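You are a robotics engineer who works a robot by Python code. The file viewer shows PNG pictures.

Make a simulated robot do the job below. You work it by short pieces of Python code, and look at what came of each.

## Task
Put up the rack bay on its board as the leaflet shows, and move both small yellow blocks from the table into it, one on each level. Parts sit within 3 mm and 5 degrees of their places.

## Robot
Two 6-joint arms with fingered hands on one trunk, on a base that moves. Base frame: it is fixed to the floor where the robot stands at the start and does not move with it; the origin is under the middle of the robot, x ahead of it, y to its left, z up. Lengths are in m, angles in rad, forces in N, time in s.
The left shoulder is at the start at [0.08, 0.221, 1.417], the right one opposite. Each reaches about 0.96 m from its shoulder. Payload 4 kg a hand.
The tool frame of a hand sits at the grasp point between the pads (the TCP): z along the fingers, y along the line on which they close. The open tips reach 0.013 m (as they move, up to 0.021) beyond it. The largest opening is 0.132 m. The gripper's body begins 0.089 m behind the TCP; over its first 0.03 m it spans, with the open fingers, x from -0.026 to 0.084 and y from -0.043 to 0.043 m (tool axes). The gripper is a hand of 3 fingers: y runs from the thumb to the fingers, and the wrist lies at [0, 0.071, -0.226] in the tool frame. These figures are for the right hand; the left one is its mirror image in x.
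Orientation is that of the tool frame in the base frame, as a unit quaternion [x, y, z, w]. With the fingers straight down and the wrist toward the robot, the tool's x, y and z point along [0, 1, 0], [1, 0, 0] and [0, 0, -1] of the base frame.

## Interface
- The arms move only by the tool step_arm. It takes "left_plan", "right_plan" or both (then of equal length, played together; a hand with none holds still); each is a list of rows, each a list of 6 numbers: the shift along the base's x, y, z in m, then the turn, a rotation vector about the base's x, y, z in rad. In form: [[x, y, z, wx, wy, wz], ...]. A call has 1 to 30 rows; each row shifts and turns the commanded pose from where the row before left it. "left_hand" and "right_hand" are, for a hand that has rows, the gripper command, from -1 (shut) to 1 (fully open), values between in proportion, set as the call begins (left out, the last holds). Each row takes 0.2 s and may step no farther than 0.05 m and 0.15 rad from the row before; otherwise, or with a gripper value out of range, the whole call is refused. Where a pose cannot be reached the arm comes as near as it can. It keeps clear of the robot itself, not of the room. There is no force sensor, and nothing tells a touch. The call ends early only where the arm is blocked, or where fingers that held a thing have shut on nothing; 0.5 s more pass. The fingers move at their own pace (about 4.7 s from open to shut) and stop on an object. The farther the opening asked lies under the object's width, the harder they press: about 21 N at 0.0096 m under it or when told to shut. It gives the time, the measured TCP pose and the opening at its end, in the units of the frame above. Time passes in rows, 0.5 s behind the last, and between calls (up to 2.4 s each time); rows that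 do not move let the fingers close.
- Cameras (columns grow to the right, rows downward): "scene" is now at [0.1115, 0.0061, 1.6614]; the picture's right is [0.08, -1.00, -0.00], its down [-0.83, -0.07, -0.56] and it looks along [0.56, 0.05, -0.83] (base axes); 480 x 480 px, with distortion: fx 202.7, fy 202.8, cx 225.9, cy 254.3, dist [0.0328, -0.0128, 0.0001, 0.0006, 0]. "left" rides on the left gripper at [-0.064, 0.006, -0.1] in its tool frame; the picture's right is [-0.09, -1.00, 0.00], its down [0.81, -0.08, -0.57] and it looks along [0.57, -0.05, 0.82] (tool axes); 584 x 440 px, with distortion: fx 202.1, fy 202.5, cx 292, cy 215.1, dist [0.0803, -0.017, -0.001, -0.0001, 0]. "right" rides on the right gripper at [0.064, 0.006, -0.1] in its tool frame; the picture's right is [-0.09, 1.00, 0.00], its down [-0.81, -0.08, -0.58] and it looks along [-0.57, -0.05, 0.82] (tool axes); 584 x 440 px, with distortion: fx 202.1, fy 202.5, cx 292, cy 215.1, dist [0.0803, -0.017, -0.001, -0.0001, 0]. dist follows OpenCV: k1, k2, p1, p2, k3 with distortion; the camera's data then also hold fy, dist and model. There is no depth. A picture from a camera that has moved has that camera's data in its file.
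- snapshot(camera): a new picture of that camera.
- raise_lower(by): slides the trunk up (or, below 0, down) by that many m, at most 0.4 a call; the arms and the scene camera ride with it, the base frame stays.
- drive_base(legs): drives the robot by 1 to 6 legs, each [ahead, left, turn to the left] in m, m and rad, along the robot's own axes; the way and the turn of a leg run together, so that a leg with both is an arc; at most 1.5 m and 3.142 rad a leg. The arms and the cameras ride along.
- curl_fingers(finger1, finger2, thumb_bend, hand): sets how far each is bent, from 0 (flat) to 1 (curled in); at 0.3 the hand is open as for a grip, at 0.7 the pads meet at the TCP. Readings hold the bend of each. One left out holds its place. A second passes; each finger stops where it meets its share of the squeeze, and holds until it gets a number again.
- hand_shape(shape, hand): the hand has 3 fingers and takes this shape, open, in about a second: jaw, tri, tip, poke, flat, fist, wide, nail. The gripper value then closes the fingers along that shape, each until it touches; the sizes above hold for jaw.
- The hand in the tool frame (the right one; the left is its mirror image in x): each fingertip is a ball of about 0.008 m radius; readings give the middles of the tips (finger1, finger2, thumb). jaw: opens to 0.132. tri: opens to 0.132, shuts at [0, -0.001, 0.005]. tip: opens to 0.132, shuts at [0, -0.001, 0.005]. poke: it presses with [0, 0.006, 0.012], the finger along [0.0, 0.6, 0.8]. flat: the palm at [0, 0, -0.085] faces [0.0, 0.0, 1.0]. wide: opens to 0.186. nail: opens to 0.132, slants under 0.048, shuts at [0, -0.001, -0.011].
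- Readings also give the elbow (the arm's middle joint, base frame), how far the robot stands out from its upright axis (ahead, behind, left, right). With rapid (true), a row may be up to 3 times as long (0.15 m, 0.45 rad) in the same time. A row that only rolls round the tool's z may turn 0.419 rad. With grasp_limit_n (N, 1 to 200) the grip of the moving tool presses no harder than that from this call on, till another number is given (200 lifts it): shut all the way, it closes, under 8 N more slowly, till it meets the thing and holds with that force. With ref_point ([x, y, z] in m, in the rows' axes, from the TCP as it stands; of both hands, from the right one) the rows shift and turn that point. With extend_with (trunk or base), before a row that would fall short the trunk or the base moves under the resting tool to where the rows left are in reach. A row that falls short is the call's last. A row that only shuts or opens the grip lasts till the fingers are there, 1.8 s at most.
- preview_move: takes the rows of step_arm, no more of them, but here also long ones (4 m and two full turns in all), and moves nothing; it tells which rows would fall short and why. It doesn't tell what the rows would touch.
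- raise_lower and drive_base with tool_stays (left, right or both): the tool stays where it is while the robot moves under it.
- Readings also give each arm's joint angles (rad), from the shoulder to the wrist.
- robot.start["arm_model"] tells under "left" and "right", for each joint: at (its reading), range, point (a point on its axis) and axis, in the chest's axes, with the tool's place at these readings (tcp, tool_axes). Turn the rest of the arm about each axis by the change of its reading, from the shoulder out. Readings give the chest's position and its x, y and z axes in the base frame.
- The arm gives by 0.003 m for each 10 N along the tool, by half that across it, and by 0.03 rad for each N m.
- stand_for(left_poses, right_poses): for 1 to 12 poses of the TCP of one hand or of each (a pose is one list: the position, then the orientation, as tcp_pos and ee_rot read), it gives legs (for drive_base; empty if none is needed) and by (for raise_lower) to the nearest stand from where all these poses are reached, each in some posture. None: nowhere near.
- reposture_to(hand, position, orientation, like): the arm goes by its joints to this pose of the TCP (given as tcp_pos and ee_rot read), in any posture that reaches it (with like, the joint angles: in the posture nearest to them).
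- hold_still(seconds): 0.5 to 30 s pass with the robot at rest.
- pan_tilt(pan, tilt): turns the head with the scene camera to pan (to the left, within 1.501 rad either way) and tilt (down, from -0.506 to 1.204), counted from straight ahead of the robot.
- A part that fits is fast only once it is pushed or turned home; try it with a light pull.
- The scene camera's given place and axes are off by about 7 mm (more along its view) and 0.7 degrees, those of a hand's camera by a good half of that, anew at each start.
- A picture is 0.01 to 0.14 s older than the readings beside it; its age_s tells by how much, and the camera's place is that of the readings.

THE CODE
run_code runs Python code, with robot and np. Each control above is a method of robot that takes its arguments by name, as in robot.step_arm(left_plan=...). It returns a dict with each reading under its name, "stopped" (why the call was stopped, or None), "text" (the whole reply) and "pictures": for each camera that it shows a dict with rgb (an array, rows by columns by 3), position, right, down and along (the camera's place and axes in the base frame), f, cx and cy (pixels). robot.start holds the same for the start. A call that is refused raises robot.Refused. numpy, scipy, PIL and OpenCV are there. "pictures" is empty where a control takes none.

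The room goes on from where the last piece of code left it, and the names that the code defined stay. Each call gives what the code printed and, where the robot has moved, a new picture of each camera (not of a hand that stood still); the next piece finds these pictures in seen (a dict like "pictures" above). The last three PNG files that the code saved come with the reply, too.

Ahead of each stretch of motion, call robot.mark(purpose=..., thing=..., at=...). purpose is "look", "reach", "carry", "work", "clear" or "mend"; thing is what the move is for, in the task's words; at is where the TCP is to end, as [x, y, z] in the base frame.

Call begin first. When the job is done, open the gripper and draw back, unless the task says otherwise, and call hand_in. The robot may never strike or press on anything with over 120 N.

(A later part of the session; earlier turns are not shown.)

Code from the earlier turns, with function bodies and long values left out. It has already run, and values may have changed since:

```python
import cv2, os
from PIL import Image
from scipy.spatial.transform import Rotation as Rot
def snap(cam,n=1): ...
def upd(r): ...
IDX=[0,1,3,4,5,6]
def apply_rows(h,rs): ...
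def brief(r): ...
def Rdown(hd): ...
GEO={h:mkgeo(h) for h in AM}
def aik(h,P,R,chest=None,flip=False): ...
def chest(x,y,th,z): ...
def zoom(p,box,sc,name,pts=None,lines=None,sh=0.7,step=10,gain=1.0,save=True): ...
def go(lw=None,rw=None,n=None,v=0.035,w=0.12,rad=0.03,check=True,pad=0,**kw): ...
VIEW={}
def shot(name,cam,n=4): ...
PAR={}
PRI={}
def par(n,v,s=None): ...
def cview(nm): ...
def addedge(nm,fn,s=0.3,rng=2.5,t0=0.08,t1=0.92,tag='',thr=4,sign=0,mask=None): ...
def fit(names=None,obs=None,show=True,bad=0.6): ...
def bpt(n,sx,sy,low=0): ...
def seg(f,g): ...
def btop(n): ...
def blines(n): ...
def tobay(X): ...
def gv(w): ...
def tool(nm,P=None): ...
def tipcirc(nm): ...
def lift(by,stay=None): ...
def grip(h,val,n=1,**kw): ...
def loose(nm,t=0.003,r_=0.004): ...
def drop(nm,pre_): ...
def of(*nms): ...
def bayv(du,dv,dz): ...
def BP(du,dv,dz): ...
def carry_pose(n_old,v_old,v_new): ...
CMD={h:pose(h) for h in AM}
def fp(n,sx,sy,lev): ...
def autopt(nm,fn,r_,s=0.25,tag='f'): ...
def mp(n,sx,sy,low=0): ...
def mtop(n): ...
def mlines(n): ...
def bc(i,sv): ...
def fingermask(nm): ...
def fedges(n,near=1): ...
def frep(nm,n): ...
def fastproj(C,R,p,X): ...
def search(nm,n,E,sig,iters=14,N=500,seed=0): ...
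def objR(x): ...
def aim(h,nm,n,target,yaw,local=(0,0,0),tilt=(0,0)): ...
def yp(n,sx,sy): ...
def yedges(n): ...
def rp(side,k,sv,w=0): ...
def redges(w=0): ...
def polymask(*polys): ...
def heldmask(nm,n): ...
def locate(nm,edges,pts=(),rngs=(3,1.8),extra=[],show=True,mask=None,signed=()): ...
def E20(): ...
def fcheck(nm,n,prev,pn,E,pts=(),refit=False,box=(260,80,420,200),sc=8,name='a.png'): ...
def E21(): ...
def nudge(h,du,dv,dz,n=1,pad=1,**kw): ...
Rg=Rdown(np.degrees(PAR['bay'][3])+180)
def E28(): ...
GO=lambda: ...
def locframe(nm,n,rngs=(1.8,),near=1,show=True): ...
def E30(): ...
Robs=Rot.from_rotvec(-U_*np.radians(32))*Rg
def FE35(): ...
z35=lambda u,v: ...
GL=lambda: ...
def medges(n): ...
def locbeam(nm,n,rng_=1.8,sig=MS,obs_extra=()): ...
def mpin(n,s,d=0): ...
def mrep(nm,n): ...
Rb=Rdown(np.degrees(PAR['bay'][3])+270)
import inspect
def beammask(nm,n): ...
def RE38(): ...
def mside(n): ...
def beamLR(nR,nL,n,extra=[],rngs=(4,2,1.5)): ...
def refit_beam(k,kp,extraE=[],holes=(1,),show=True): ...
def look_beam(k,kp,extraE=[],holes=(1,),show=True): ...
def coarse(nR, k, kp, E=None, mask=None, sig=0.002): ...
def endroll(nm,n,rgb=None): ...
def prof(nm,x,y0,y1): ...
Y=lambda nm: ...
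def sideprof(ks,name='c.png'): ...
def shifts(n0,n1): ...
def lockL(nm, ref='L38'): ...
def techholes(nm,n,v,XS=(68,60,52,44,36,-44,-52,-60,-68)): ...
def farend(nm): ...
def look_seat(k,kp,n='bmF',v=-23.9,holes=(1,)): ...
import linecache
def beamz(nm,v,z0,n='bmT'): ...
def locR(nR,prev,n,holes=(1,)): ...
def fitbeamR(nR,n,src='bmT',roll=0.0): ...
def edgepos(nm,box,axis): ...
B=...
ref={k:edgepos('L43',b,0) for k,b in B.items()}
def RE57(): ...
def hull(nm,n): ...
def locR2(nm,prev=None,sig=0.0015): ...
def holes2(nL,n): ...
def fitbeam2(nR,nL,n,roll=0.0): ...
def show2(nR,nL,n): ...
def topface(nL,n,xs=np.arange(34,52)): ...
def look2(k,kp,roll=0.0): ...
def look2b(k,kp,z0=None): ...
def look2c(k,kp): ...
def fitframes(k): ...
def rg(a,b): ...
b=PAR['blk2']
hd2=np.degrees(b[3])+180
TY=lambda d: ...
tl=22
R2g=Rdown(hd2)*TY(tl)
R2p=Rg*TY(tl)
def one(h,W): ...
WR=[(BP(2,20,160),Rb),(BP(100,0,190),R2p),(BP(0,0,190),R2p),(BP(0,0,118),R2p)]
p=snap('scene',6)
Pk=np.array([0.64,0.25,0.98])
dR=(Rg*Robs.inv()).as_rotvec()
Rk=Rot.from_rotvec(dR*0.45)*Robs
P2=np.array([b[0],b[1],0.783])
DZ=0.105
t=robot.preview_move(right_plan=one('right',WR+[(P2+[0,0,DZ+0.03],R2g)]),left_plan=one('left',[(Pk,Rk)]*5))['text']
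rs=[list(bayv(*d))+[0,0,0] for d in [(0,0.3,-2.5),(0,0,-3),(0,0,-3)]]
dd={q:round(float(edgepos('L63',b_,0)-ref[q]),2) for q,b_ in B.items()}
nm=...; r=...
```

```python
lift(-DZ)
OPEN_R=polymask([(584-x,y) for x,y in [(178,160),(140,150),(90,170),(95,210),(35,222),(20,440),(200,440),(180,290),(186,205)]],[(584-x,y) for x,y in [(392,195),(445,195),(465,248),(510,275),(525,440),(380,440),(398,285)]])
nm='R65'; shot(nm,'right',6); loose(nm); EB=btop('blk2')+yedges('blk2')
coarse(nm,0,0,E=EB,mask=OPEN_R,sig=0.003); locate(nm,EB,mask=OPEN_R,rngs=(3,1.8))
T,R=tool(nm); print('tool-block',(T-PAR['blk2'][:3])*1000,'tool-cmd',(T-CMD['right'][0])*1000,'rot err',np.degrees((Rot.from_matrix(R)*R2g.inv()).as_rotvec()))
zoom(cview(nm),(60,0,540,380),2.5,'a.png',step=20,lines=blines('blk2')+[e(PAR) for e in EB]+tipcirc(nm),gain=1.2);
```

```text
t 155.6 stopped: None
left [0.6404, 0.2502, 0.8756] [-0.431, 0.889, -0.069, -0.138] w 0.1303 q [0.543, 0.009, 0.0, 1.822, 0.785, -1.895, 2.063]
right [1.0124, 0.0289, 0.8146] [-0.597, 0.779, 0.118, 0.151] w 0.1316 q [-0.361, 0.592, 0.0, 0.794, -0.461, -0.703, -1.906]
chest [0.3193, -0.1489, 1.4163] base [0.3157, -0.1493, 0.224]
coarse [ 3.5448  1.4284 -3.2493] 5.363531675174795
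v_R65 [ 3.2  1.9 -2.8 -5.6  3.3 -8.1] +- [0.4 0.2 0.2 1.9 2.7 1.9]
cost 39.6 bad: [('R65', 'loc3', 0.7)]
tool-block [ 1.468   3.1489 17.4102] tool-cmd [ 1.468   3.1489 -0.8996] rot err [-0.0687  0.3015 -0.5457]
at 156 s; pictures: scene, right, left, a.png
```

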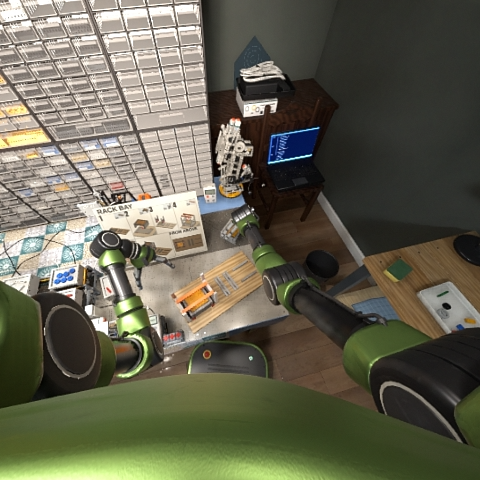

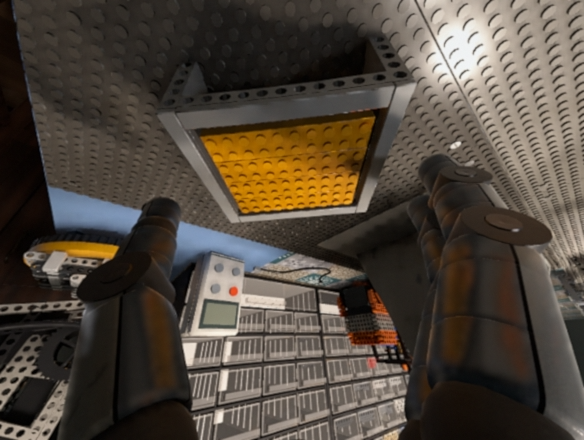

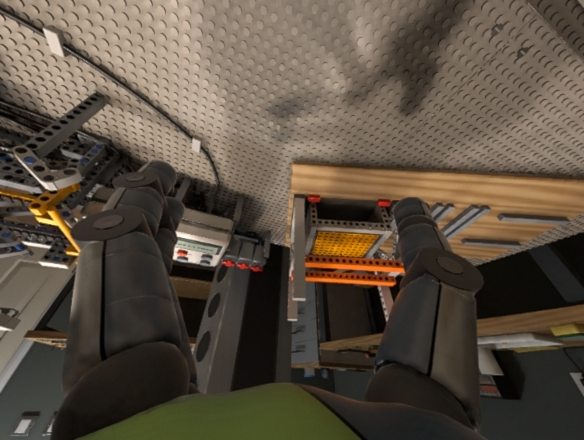

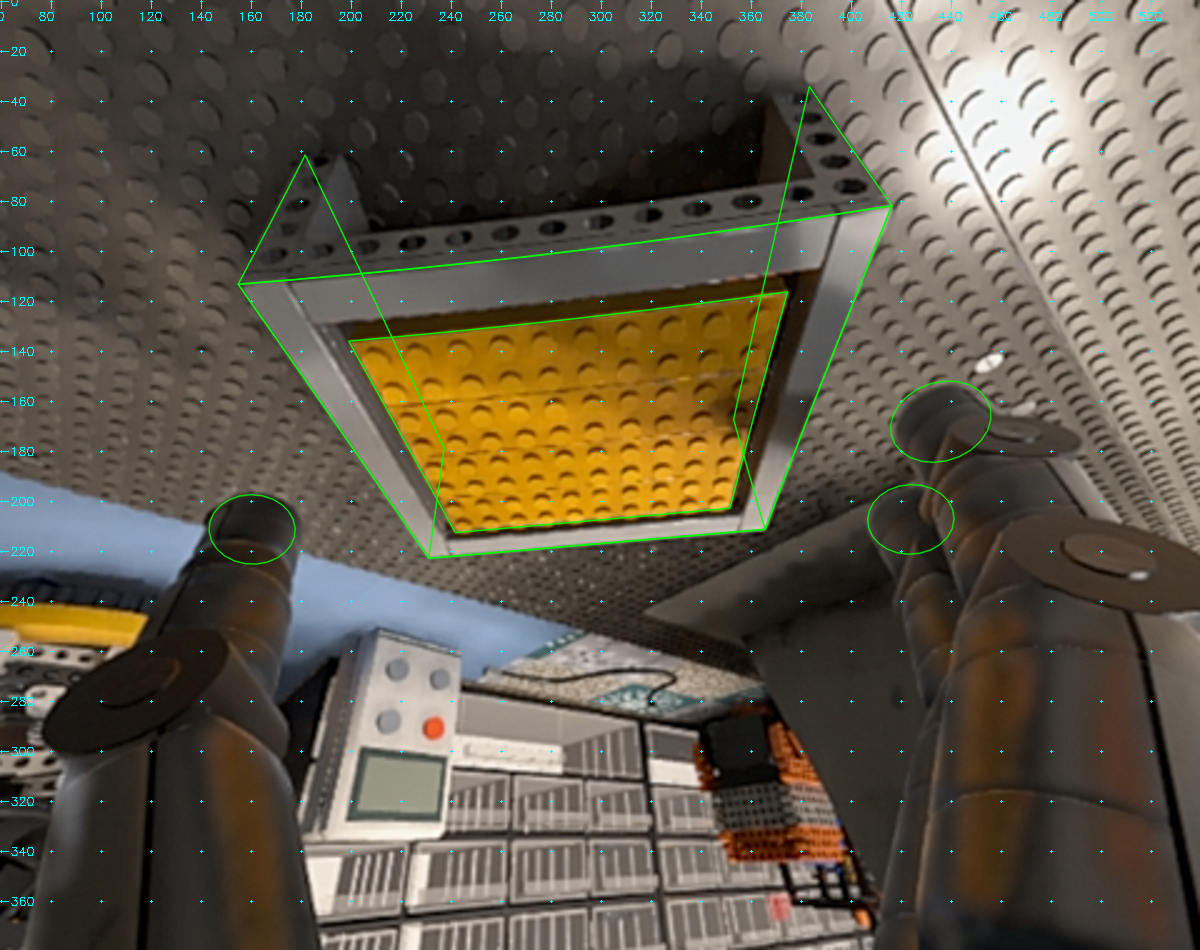

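```python
p0,R0=CMD['right']; Rn=Rot.from_rotvec([0,0,np.radians(0.5)])*R0
r=go(rw=[(p0+[-0.002,-0.0049,-0.027],Rn)],n=4,right_hand=gv(0.116))
r=grip('right',-1,n=1)
nm='R66'; shot(nm,'right',6); loose(nm); PAR['v_'+nm]=PAR['v_R65'].copy()
print(r['right_gripper_width'])
if 0.09<r['right_gripper_width']<0.106:
    robot.mark(purpose='carry',thing='small yellow block (second)',at=BP(0,0,120).tolist())
    r=lift(DZ); print(r['right_fingertips'])
    nm='R67'; shot(nm,'right',6); loose(nm); PAR['v_'+nm]=PAR['v_R65'].copy()
par('k66',np.r_[PAR['blk2'],0,0]); 
zoom(cview('R66'),(60,40,540,420),2.5,'a.png',step=20,lines=blines('blk2'),gain=1.2);
```

```text
t 157.2 stopped: None
left [0.6405, 0.2502, 0.8751] [-0.431, 0.889, -0.068, -0.139] w 0.1303 q [0.543, 0.009, 0.0, 1.82, 0.785, -1.895, 2.063]
right [1.0097, 0.0253, 0.7873] [-0.599, 0.777, 0.118, 0.15] w 0.1147 q [-0.356, 0.627, 0.0, 0.649, -0.515, -0.6, -1.841]
chest [0.3196, -0.1488, 1.4163] base [0.3157, -0.1493, 0.224]
t 159.2 stopped: None
left [0.6396, 0.2488, 0.8758] [-0.431, 0.889, -0.068, -0.139] w 0.1303 q [0.543, 0.009, 0.0, 1.82, 0.785, -1.895, 2.063]
right [1.0097, 0.0236, 0.7868] [-0.599, 0.777, 0.118, 0.15] w 0.0963 q [-0.356, 0.62, 0.0, 0.663, -0.511, -0.607, -1.848]
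chest [0.3197, -0.1488, 1.4163] base [0.3157, -0.1493, 0.224]
[[0.012, 0.0571, 0.0051], [-0.0116, 0.0569, 0.0054], [0.0, -0.0583, 0.0047]] [0.4, 0.4, 0.41]
0.0963
t 161.3 stopped: None
left [0.6394, 0.2517, 0.9799] [-0.431, 0.889, -0.068, -0.139] w 0.1303 q [0.543, 0.009, 0.0, 1.819, 0.785, -1.895, 2.061]
right [1.0095, 0.0255, 0.8919] [-0.599, 0.777, 0.118, 0.15] w 0.0963 q [-0.356, 0.618, 0.0, 0.665, -0.51, -0.609, -1.848]
chest [0.3212, -0.149, 1.5201] base [0.3157, -0.1493, 0.224]
[[0.012, 0.0571, 0.0051], [-0.0116, 0.0569, 0.0054], [0.0, -0.0583, 0.0047]]
at 161 s; pictures: scene, right, left, a.png
```

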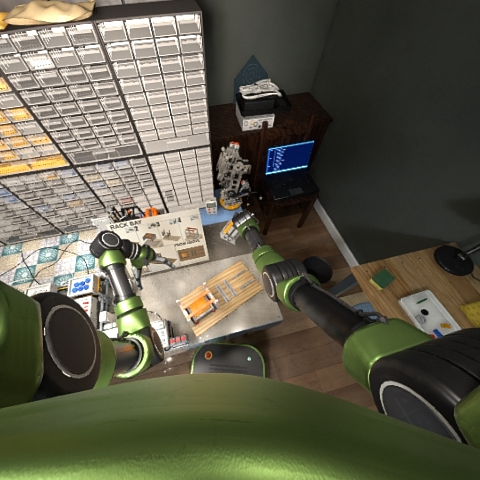

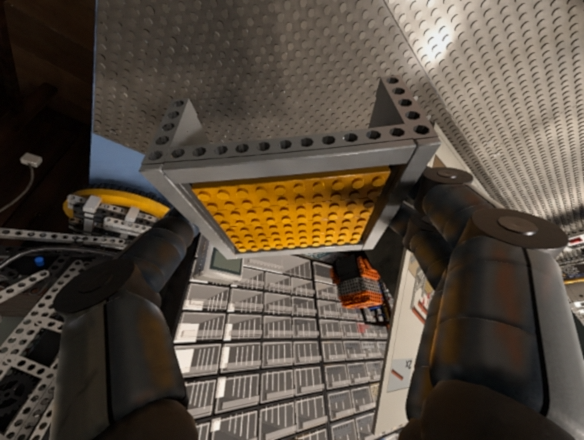

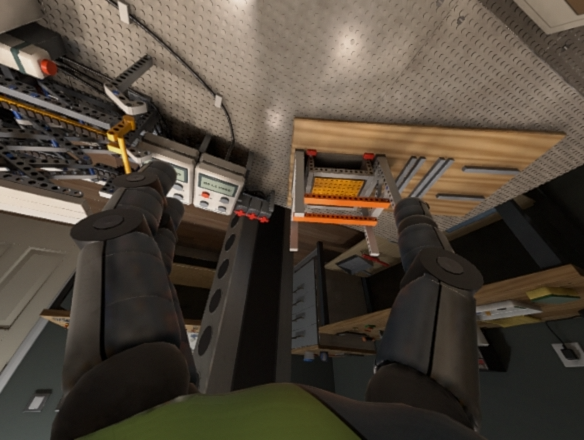

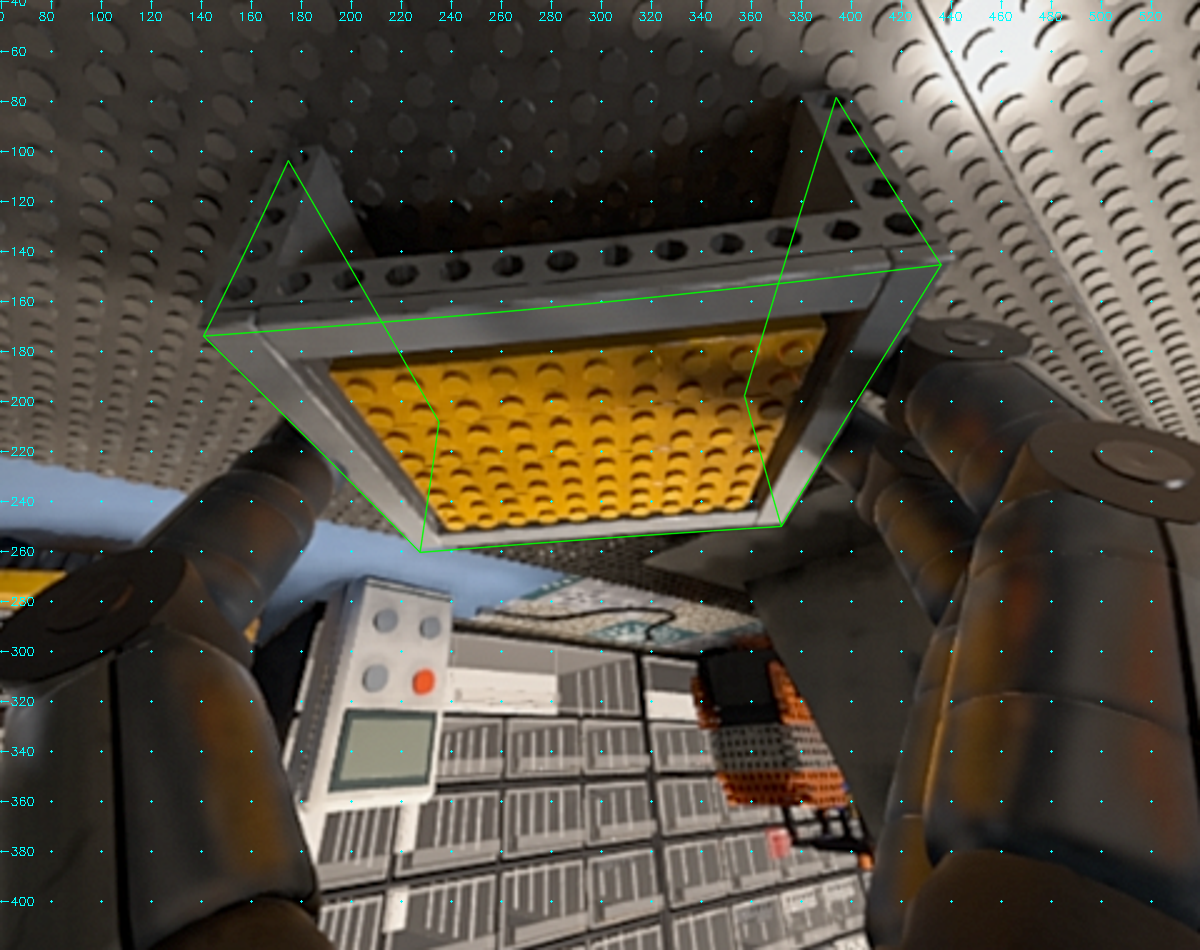

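```python
print(PAR['bdim'])
par('k67',carry_pose('k66','R66','R67'),[.01]*3+[.05]*3)
def kE(n):
    return [(e,.08,.92) for e in btop(n)+yedges(n)]+[(seg(bpt(n,s,-1),bpt(n,s,-1,1)),.1,.9) for s in (-1,1)]
print(search('R67','k67',kE('k67'),[.002,.002,.002,.015,.015,.015]))
def fitblock(nm,n,rngs=(2,1.5)):
    for rg_ in rngs:
        drop(nm,'fr')
        for i,(e,a,b_) in enumerate(kE(n)): addedge(nm,e,tag='fr%d'%i,rng=rg_,t0=a,t1=b_)
        PRI[n]=(PAR[n].copy(),np.array([.01]*3+[.05]*3)); fit(names=[n],obs=[o for o in of(nm) if o[5].startswith('fr')],show=rg_==rngs[-1])
def krep(nm,n):
    T,R=tool(nm); print(n,'rel bay',np.round(tobay(PAR[n][:3]),2),'yaw %.2f'%np.degrees(PAR[n][3]-PAR['bay'][3]),'tilt',np.degrees(PAR[n][4:]),'in tool',R.T@(PAR[n][:3]-T)*1000,'tool',tobay(T),'cmd',tobay(CMD['right'][0]))
fitblock('R67','k67'); krep('R67','k67')
zoom(cview('R67'),(120,55,460,280),3.6,'a.png',step=20,lines=[e[0](PAR) for e in kE('k67')],gain=1.4);
zoom(cview('R67'),(120,55,460,280),3.6,'b.png',step=20,gain=1.4);
```

```text
[0.0518 0.0437 0.0465]
4.719771469524781
k67 [1013.    29.3  899.1 -258.1    5.8   -6.3] +- [0.1 0.1 0.1 2.7 1.2 2.8]
cost 74.9 bad: [('R67', 'fr0', 0.6), ('R67', 'fr1', 0.6)]
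k67 rel bay [344.62 215.35 129.74] yaw 23.25 tilt [ 0.3329 -0.3602] in tool [-5.6147  0.4587 -8.8775] tool [345.7631 213.7133 119.4135] cmd [347.1593 208.9925 121.6013]
at 161 s; pictures: a.png, b.png
```

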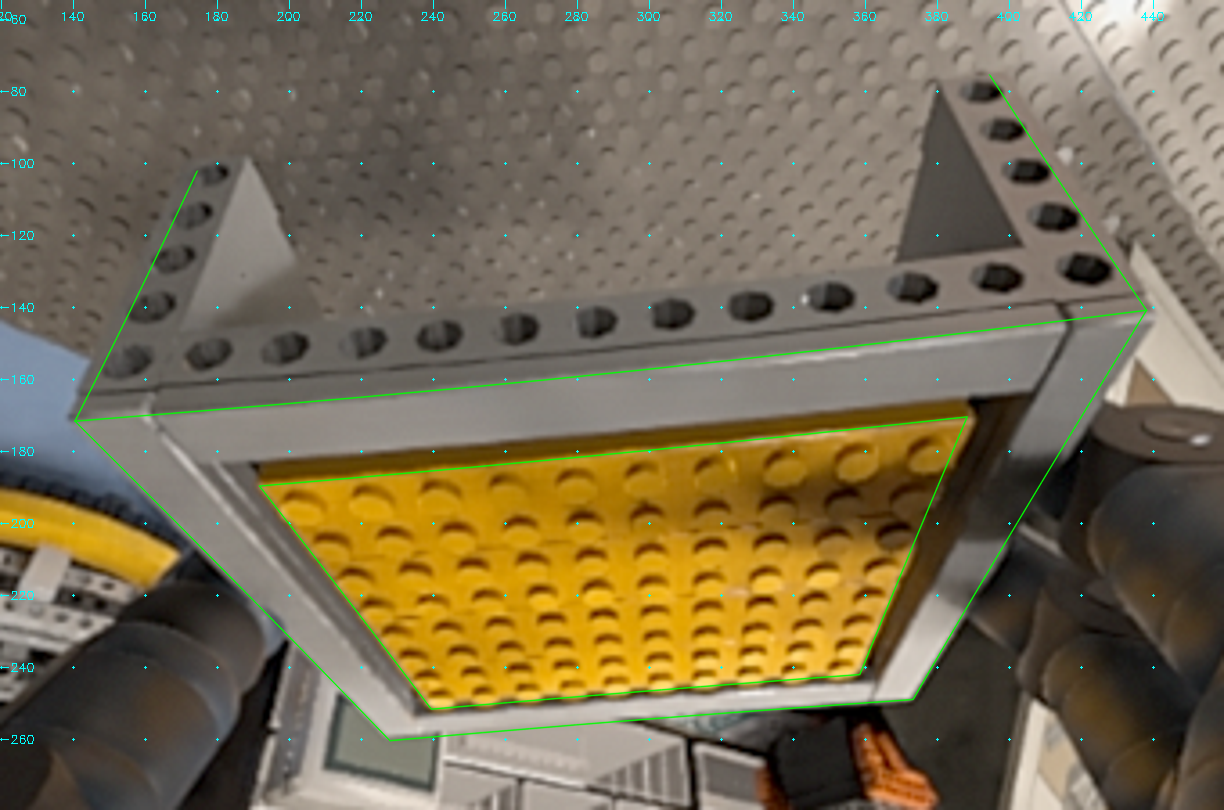

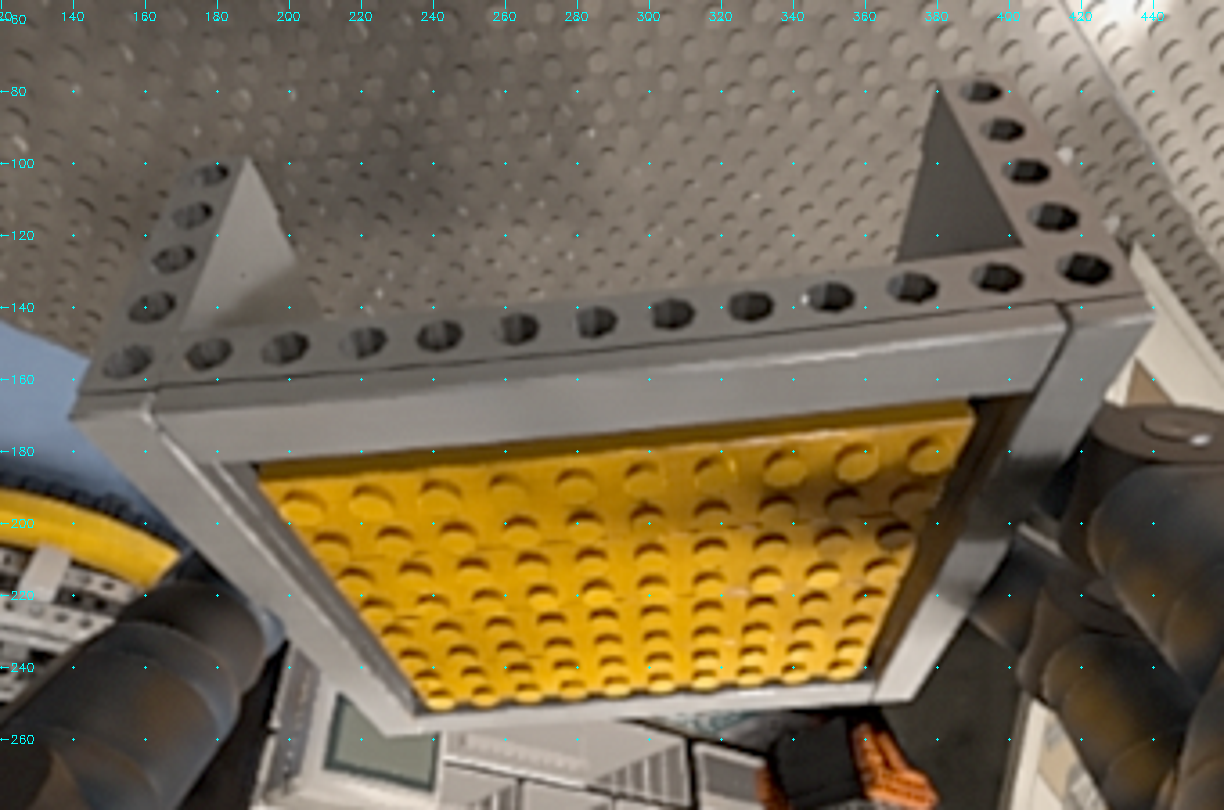

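```python
Pt,Rt=aim('right','R67','k67',BP(0,0,144),PAR['bay'][3]); Pt=Pt+bayv(0,3.5,0); print(tobay(Pt))
p0,R0=CMD['right']; Rm_=Rot.from_rotvec((Rt*R0.inv()).as_rotvec()*0.6)*R0
r=go(rw=[([0.83,0.025,0.955],Rm_),(Pt+[0,0,0.056],Rt),(Pt,Rt)],v=0.026,w=0.1,rad=0.018,pad=1); print(r['right_fingertips'])
nm='R68'; shot(nm,'right',8); loose(nm); PAR['v_'+nm]=np.r_[0.002,0.001,-0.002,0,0,0]; par('k68',carry_pose('k67','R67',nm),[.01]*3+[.05]*3); krep(nm,'k68')
def E68():
    E=[]
    for n_,s in (('frA',1),('frB',-1)):
        E+=[seg(fp(n_,-1,-1,'top'),fp(n_,1,-1,'top')),seg(fp(n_,-1,-1,'topi'),fp(n_,1,-1,'topi')),seg(fp(n_,-s,-1,'top'),fp(n_,-s,-1,'topi')),seg(fp(n_,-s,-1,'top'),fp(n_,-s,-1,'bot')),seg(fp(n_,s,-1,'top'),fp(n_,s,-1,'bot')),seg(fp(n_,s,-1,'topi'),fp(n_,s,-1,'rung'))]
    return E+[mtop('bmF2')[i] for i in (1,3)]+btop('blkA')+yedges('blkA')
zoom(cview(nm),(60,0,540,300),2.6,'a.png',step=20,lines=[e(PAR) for e in E68()+btop('k68')],gain=1.3);
shot('L68','left',8); loose('L68'); zoom(cview('L68'),(275,135,425,285),7,'b.png',gain=1.3,lines=[e(PAR) for e in FE35()+btop('k68')]);
```

```text
[  1.737   -3.2312 135.8735]
t 165.9 stopped: None
left [0.6391, 0.2496, 0.9804] [-0.431, 0.889, -0.069, -0.138] w 0.1303 q [0.541, 0.012, 0.0, 1.815, 0.785, -1.894, 2.061]
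right [0.6059, 0.0713, 0.9075] [-0.435, 0.881, 0.085, 0.166] w 0.0963 q [-1.211, 0.047, 0.0, 1.553, -0.771, -1.66, -0.967]
chest [0.3194, -0.1481, 1.5195] base [0.3157, -0.1493, 0.224]
[[0.012, 0.0571, 0.0051], [-0.0116, 0.0569, 0.0054], [0.0, -0.0583, 0.0047]]
k68 rel bay [ -1.84   1.19 147.15] yaw 0.94 tilt [ 0.0941 -0.273 ] in tool [-5.5875  0.4191 -8.8517] tool [ -1.4525  -0.7794 136.8704] cmd [  1.737   -3.2312 135.8735]
at 166 s; pictures: scene, right, a.png, b.png
```

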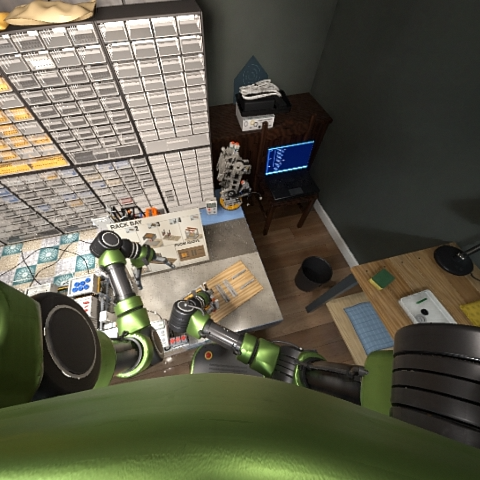

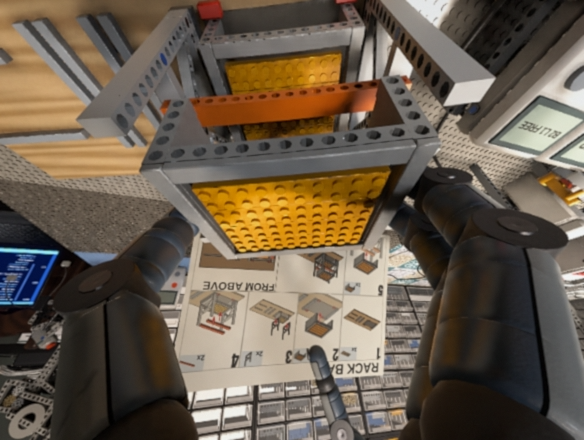

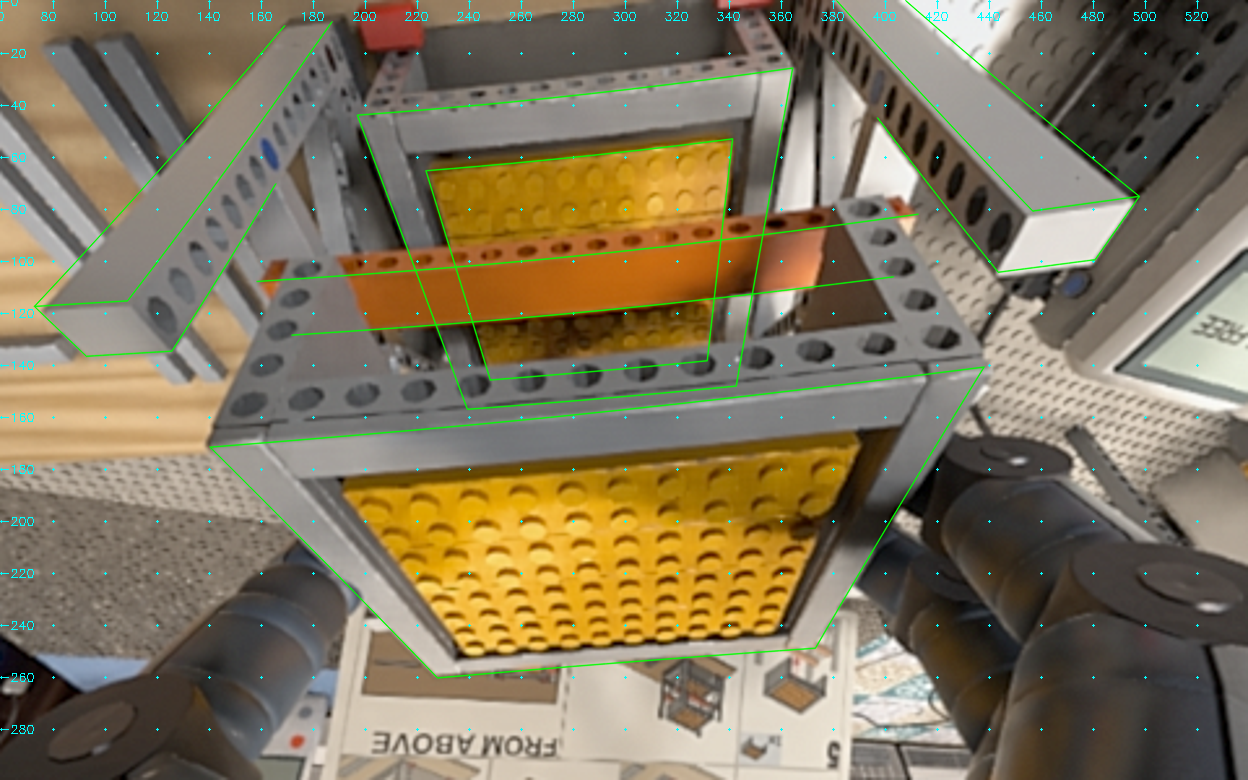

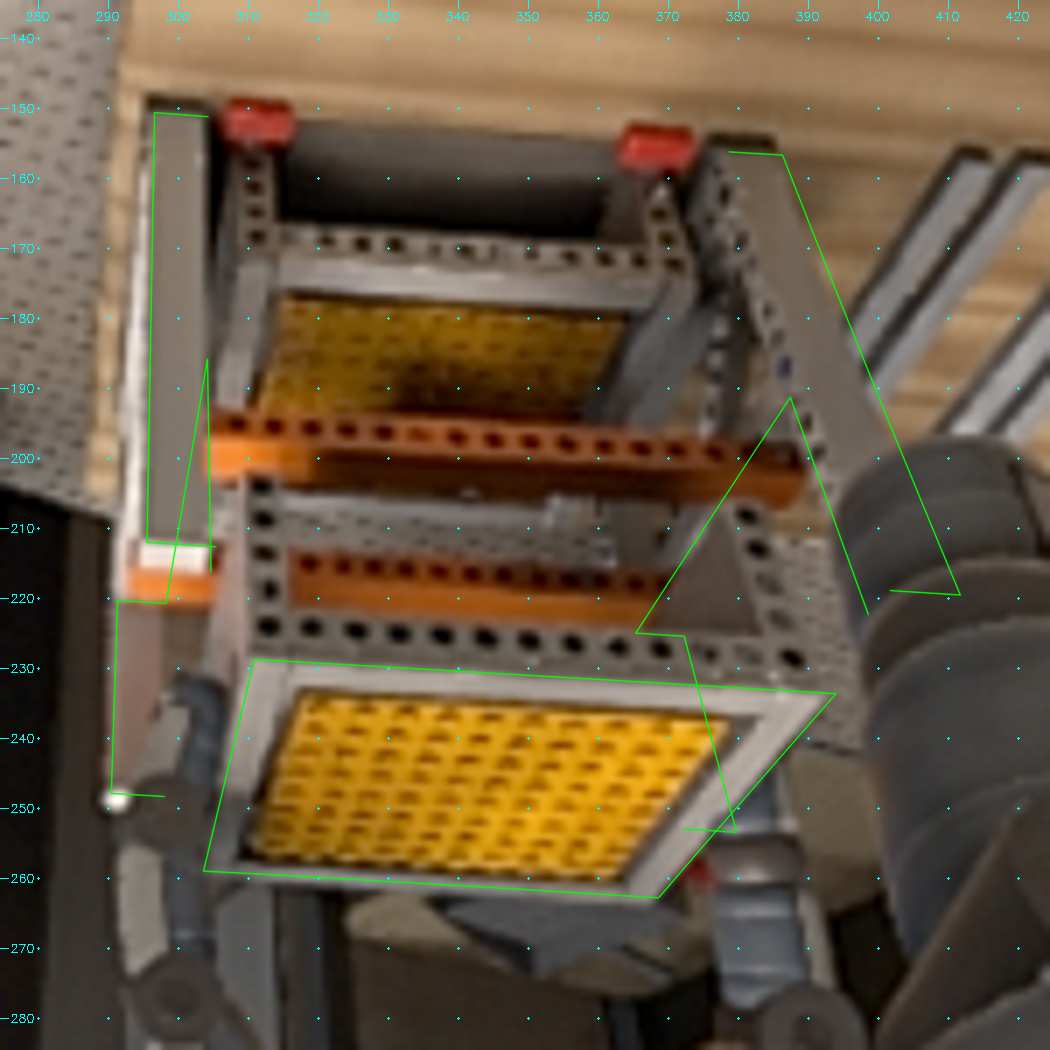

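```python
mK=polymask([(172,98),(191,95),(204,130),(204,143),(368,127),(378,75),(398,72),(442,140),(480,170),(584,215),(584,440),(40,440),(50,280),(165,208),(137,170)])
def loc68(nm,n):
    coarse(nm,0,0,E=E68(),mask=mK,sig=0.0015); locate(nm,E68(),mask=mK,rngs=(3,2,1.5)); par(n,carry_pose('k67','R67',nm),[.01]*3+[.05]*3); fitblock(nm,n); krep(nm,n)
loc68('R68','k68')
zoom(cview('R68'),(60,0,540,300),2.6,'a.png',step=20,lines=[e(PAR) for e in E68()+btop('k68')],gain=1.3);
ims=[]
for nm,box in (('R7',(315,318,385,368)),('R8',(315,318,385,368)),('R4',(330,305,410,360)),('R11',(308,318,378,368))):
    x0,y0,x1,y1=box; ims.append(cv2.resize(VIEW[nm]['rgb'][y0:y1,x0:x1][::-1,::-1],(630,450),interpolation=cv2.INTER_CUBIC))
Image.fromarray(np.vstack([np.hstack(ims[:2]),np.hstack(ims[2:])])).save('b.png')
ks=['L8','L9','L10','L11','L12','L13']
Image.fromarray(np.vstack([np.hstack([VIEW[k]['rgb'] for k in ks[i:i+2]]) for i in range(0,4,2)])).save('c.png')
```

```text
coarse [ 1.5679  0.6591 -2.0133] 4.511575884714405
v_R68 [ 0.8  0.6 -2.2  1.6 -6.1 -1.8] +- [0.2 0.2 0.1 0.8 1.  0.7]
cost 94.8 bad: [('R68', 'loc17', 0.8)]
k68 [ 607.6   73.6  916.7 -648.9    7.7   -3.8] +- [0.1 0.1 0.1 2.7 1.3 2.9]
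cost 82.4 bad: [('R68', 'fr0', 0.7), ('R68', 'fr1', 0.7), ('R68', 'fr4', 0.6)]
k68 rel bay [ -1.92   0.43 147.31] yaw 0.86 tilt [ 0.4419 -0.2175] in tool [-5.5421  0.196  -8.7161] tool [ -1.7204  -1.501  137.1658] cmd [  1.737   -3.2312 135.8735]
at 166 s; pictures: a.png, b.png, c.png
```

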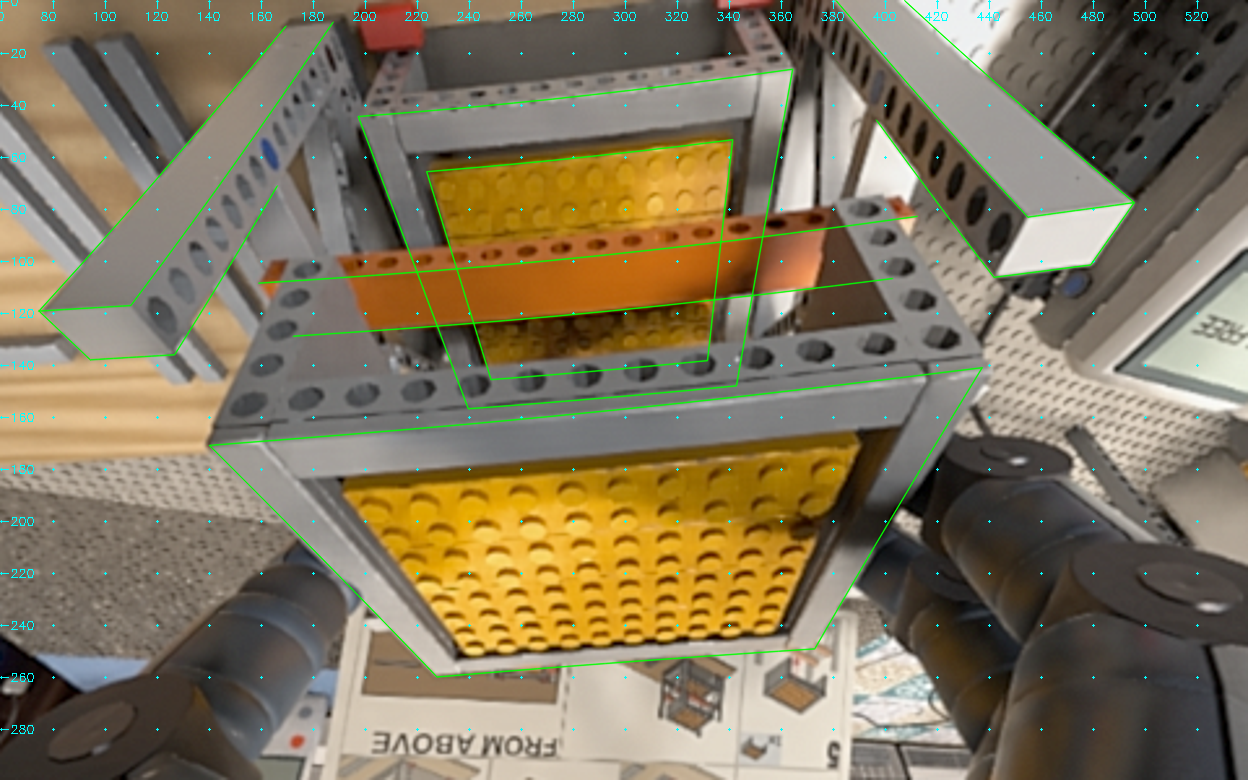

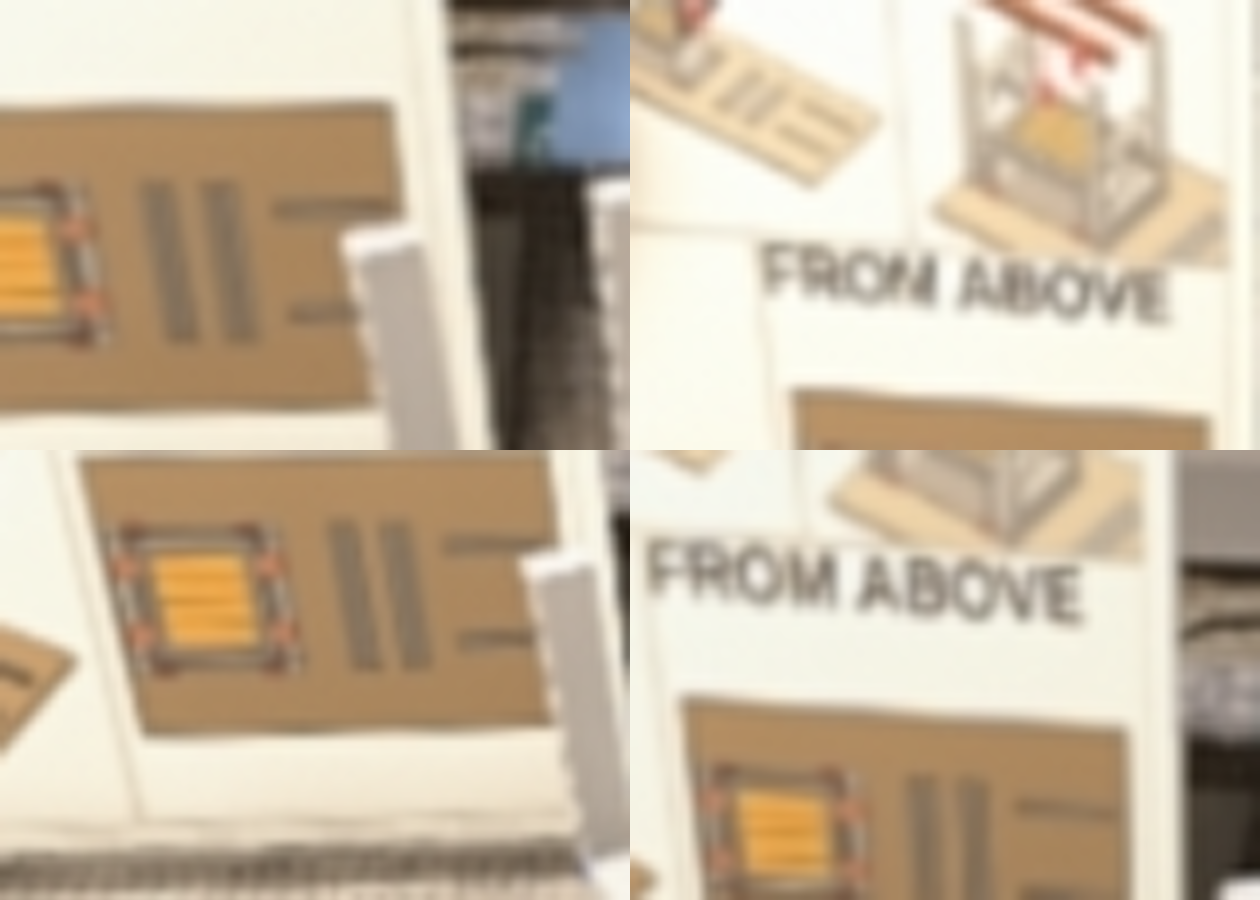

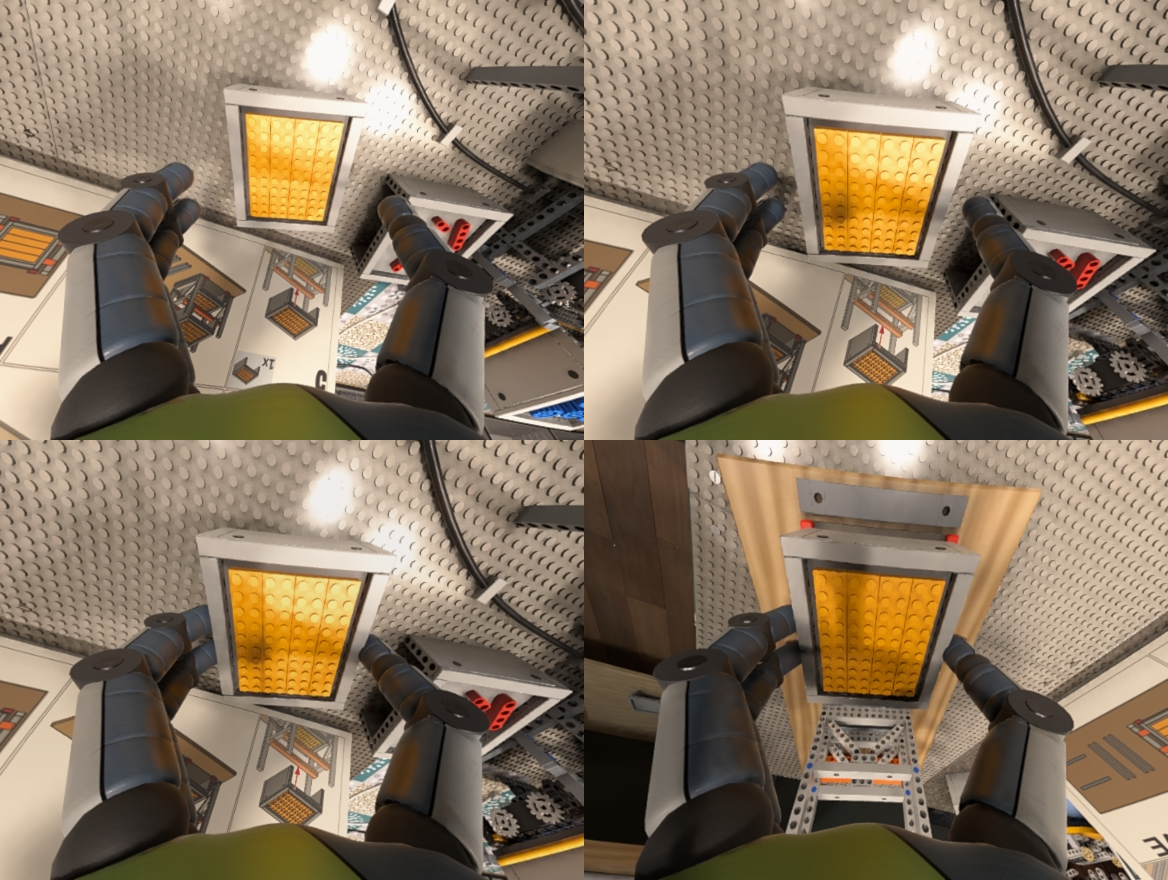

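```python
Pt,Rt=aim('right','R68','k68',BP(-0.15,0.1,131.8),PAR['bay'][3]+np.radians(0.15),tilt=(0.002,-0.001))
go(rw=[(Pt+[0,0,0.005],Rt),(Pt,Rt)],n=4,rad=0.002)
nm='R69'; shot(nm,'right',8); loose(nm); PAR['v_'+nm]=PAR['v_R68'].copy(); loc68(nm,'k69'); e=tobay(PAR['k69'][:3])
if abs(e[0])<2.5 and abs(e[1])<2.5 and 128.5<e[2]<135:
    d=[(-0.15-e[0]) if abs(e[0]+.15)>0.4 else 0,(0.1-e[1]) if abs(e[1]-.1)>0.4 else 0]; dz=128.2-e[2]
    rs=[list(bayv(d[0],d[1],dz*0.35))+[0,0,0],list(bayv(0,0,dz*0.65))+[0,0,0]]
    r=upd(robot.step_arm(right_plan=rs)); apply_rows('right',rs); brief(r)
    nm='R70'; shot(nm,'right',8); loose(nm); PAR['v_'+nm]=PAR['v_R69'].copy(); loc68(nm,'k70')
zoom(cview(nm),(40,0,540,300),2.5,'a.png',step=20,lines=[e(PAR) for e in E68()+btop('k'+nm[1:])],gain=1.3);
shot('L70','left',8); loose('L70'); zoom(cview('L70'),(275,135,425,285),7,'b.png',gain=1.3);
```

```text
t 167.2 stopped: None
left [0.6392, 0.2495, 0.9804] [-0.431, 0.889, -0.069, -0.138] w 0.1303 q [0.541, 0.012, 0.0, 1.815, 0.785, -1.894, 2.061]
right [0.6071, 0.0679, 0.892] [-0.428, 0.885, 0.082, 0.165] w 0.0963 q [-1.206, 0.052, 0.0, 1.499, -0.768, -1.635, -0.929]
chest [0.3195, -0.1481, 1.5195] base [0.3157, -0.1493, 0.224]
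coarse [ 1.8134  0.4819 -1.1264] 4.70303472368729
v_R69 [ 1.7  0.2 -1.4  2.  -3.4  0.3] +- [0.2 0.2 0.  0.9 1.1 0.9]
cost 100.5 bad: [('R69', 'loc11', 0.6), ('R69', 'loc17', 0.9), ('R69', 'loc18', 0.6)]
k69 [ 609.7   71.3  900.6 -663.8    2.5   -3.3] +- [0.1 0.1 0.1 2.7 1.3 2.8]
cost 82.6 bad: [('R69', 'fr0', 0.7), ('R69', 'fr1', 0.7), ('R69', 'fr4', 0.6)]
k69 rel bay [  1.14  -0.14 131.19] yaw 0.01 tilt [ 0.145  -0.1863] in tool [-5.5543  0.2461 -8.7078] tool [  1.336   -2.1395 121.0509] cmd [  3.451   -3.6207 120.3715]
t 168.1 stopped: None
left [0.6391, 0.2495, 0.9804] [-0.431, 0.889, -0.069, -0.138] w 0.1303 q [0.541, 0.012, 0.0, 1.815, 0.785, -1.894, 2.061]
right [0.6054, 0.0695, 0.8896] [-0.428, 0.885, 0.082, 0.165] w 0.0963 q [-1.21, 0.056, 0.0, 1.489, -0.766, -1.632, -0.922]
chest [0.3195, -0.1481, 1.5195] base [0.3157, -0.1493, 0.224]
coarse [ 1.6373  0.8483 -2.1621] 4.752860954589387
v_R70 [ 1.3  0.7 -2.2  2.  -2.3 -0.1] +- [0.2 0.2 0.  0.9 1.  0.9]
cost 101.6 bad: [('R70', 'loc11', 0.7), ('R70', 'loc17', 0.8)]
k70 [ 608.6   72.4  898.1 -662.5    1.4   -2.6] +- [0.1 0.1 0.1 2.7 1.3 2.8]
cost 83.4 bad: [('R70', 'fr0', 0.7), ('R70', 'fr1', 0.7), ('R70', 'fr4', 0.6)]
k70 rel bay [ -0.38   0.03 128.67] yaw 0.08 tilt [ 0.0793 -0.1472] in tool [-5.5581  0.2224 -8.7184] tool [ -0.2025  -1.9768 118.5247] cmd [  2.1604  -3.6207 117.3864]
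at 168 s; pictures: scene, right, a.png, b.png
```

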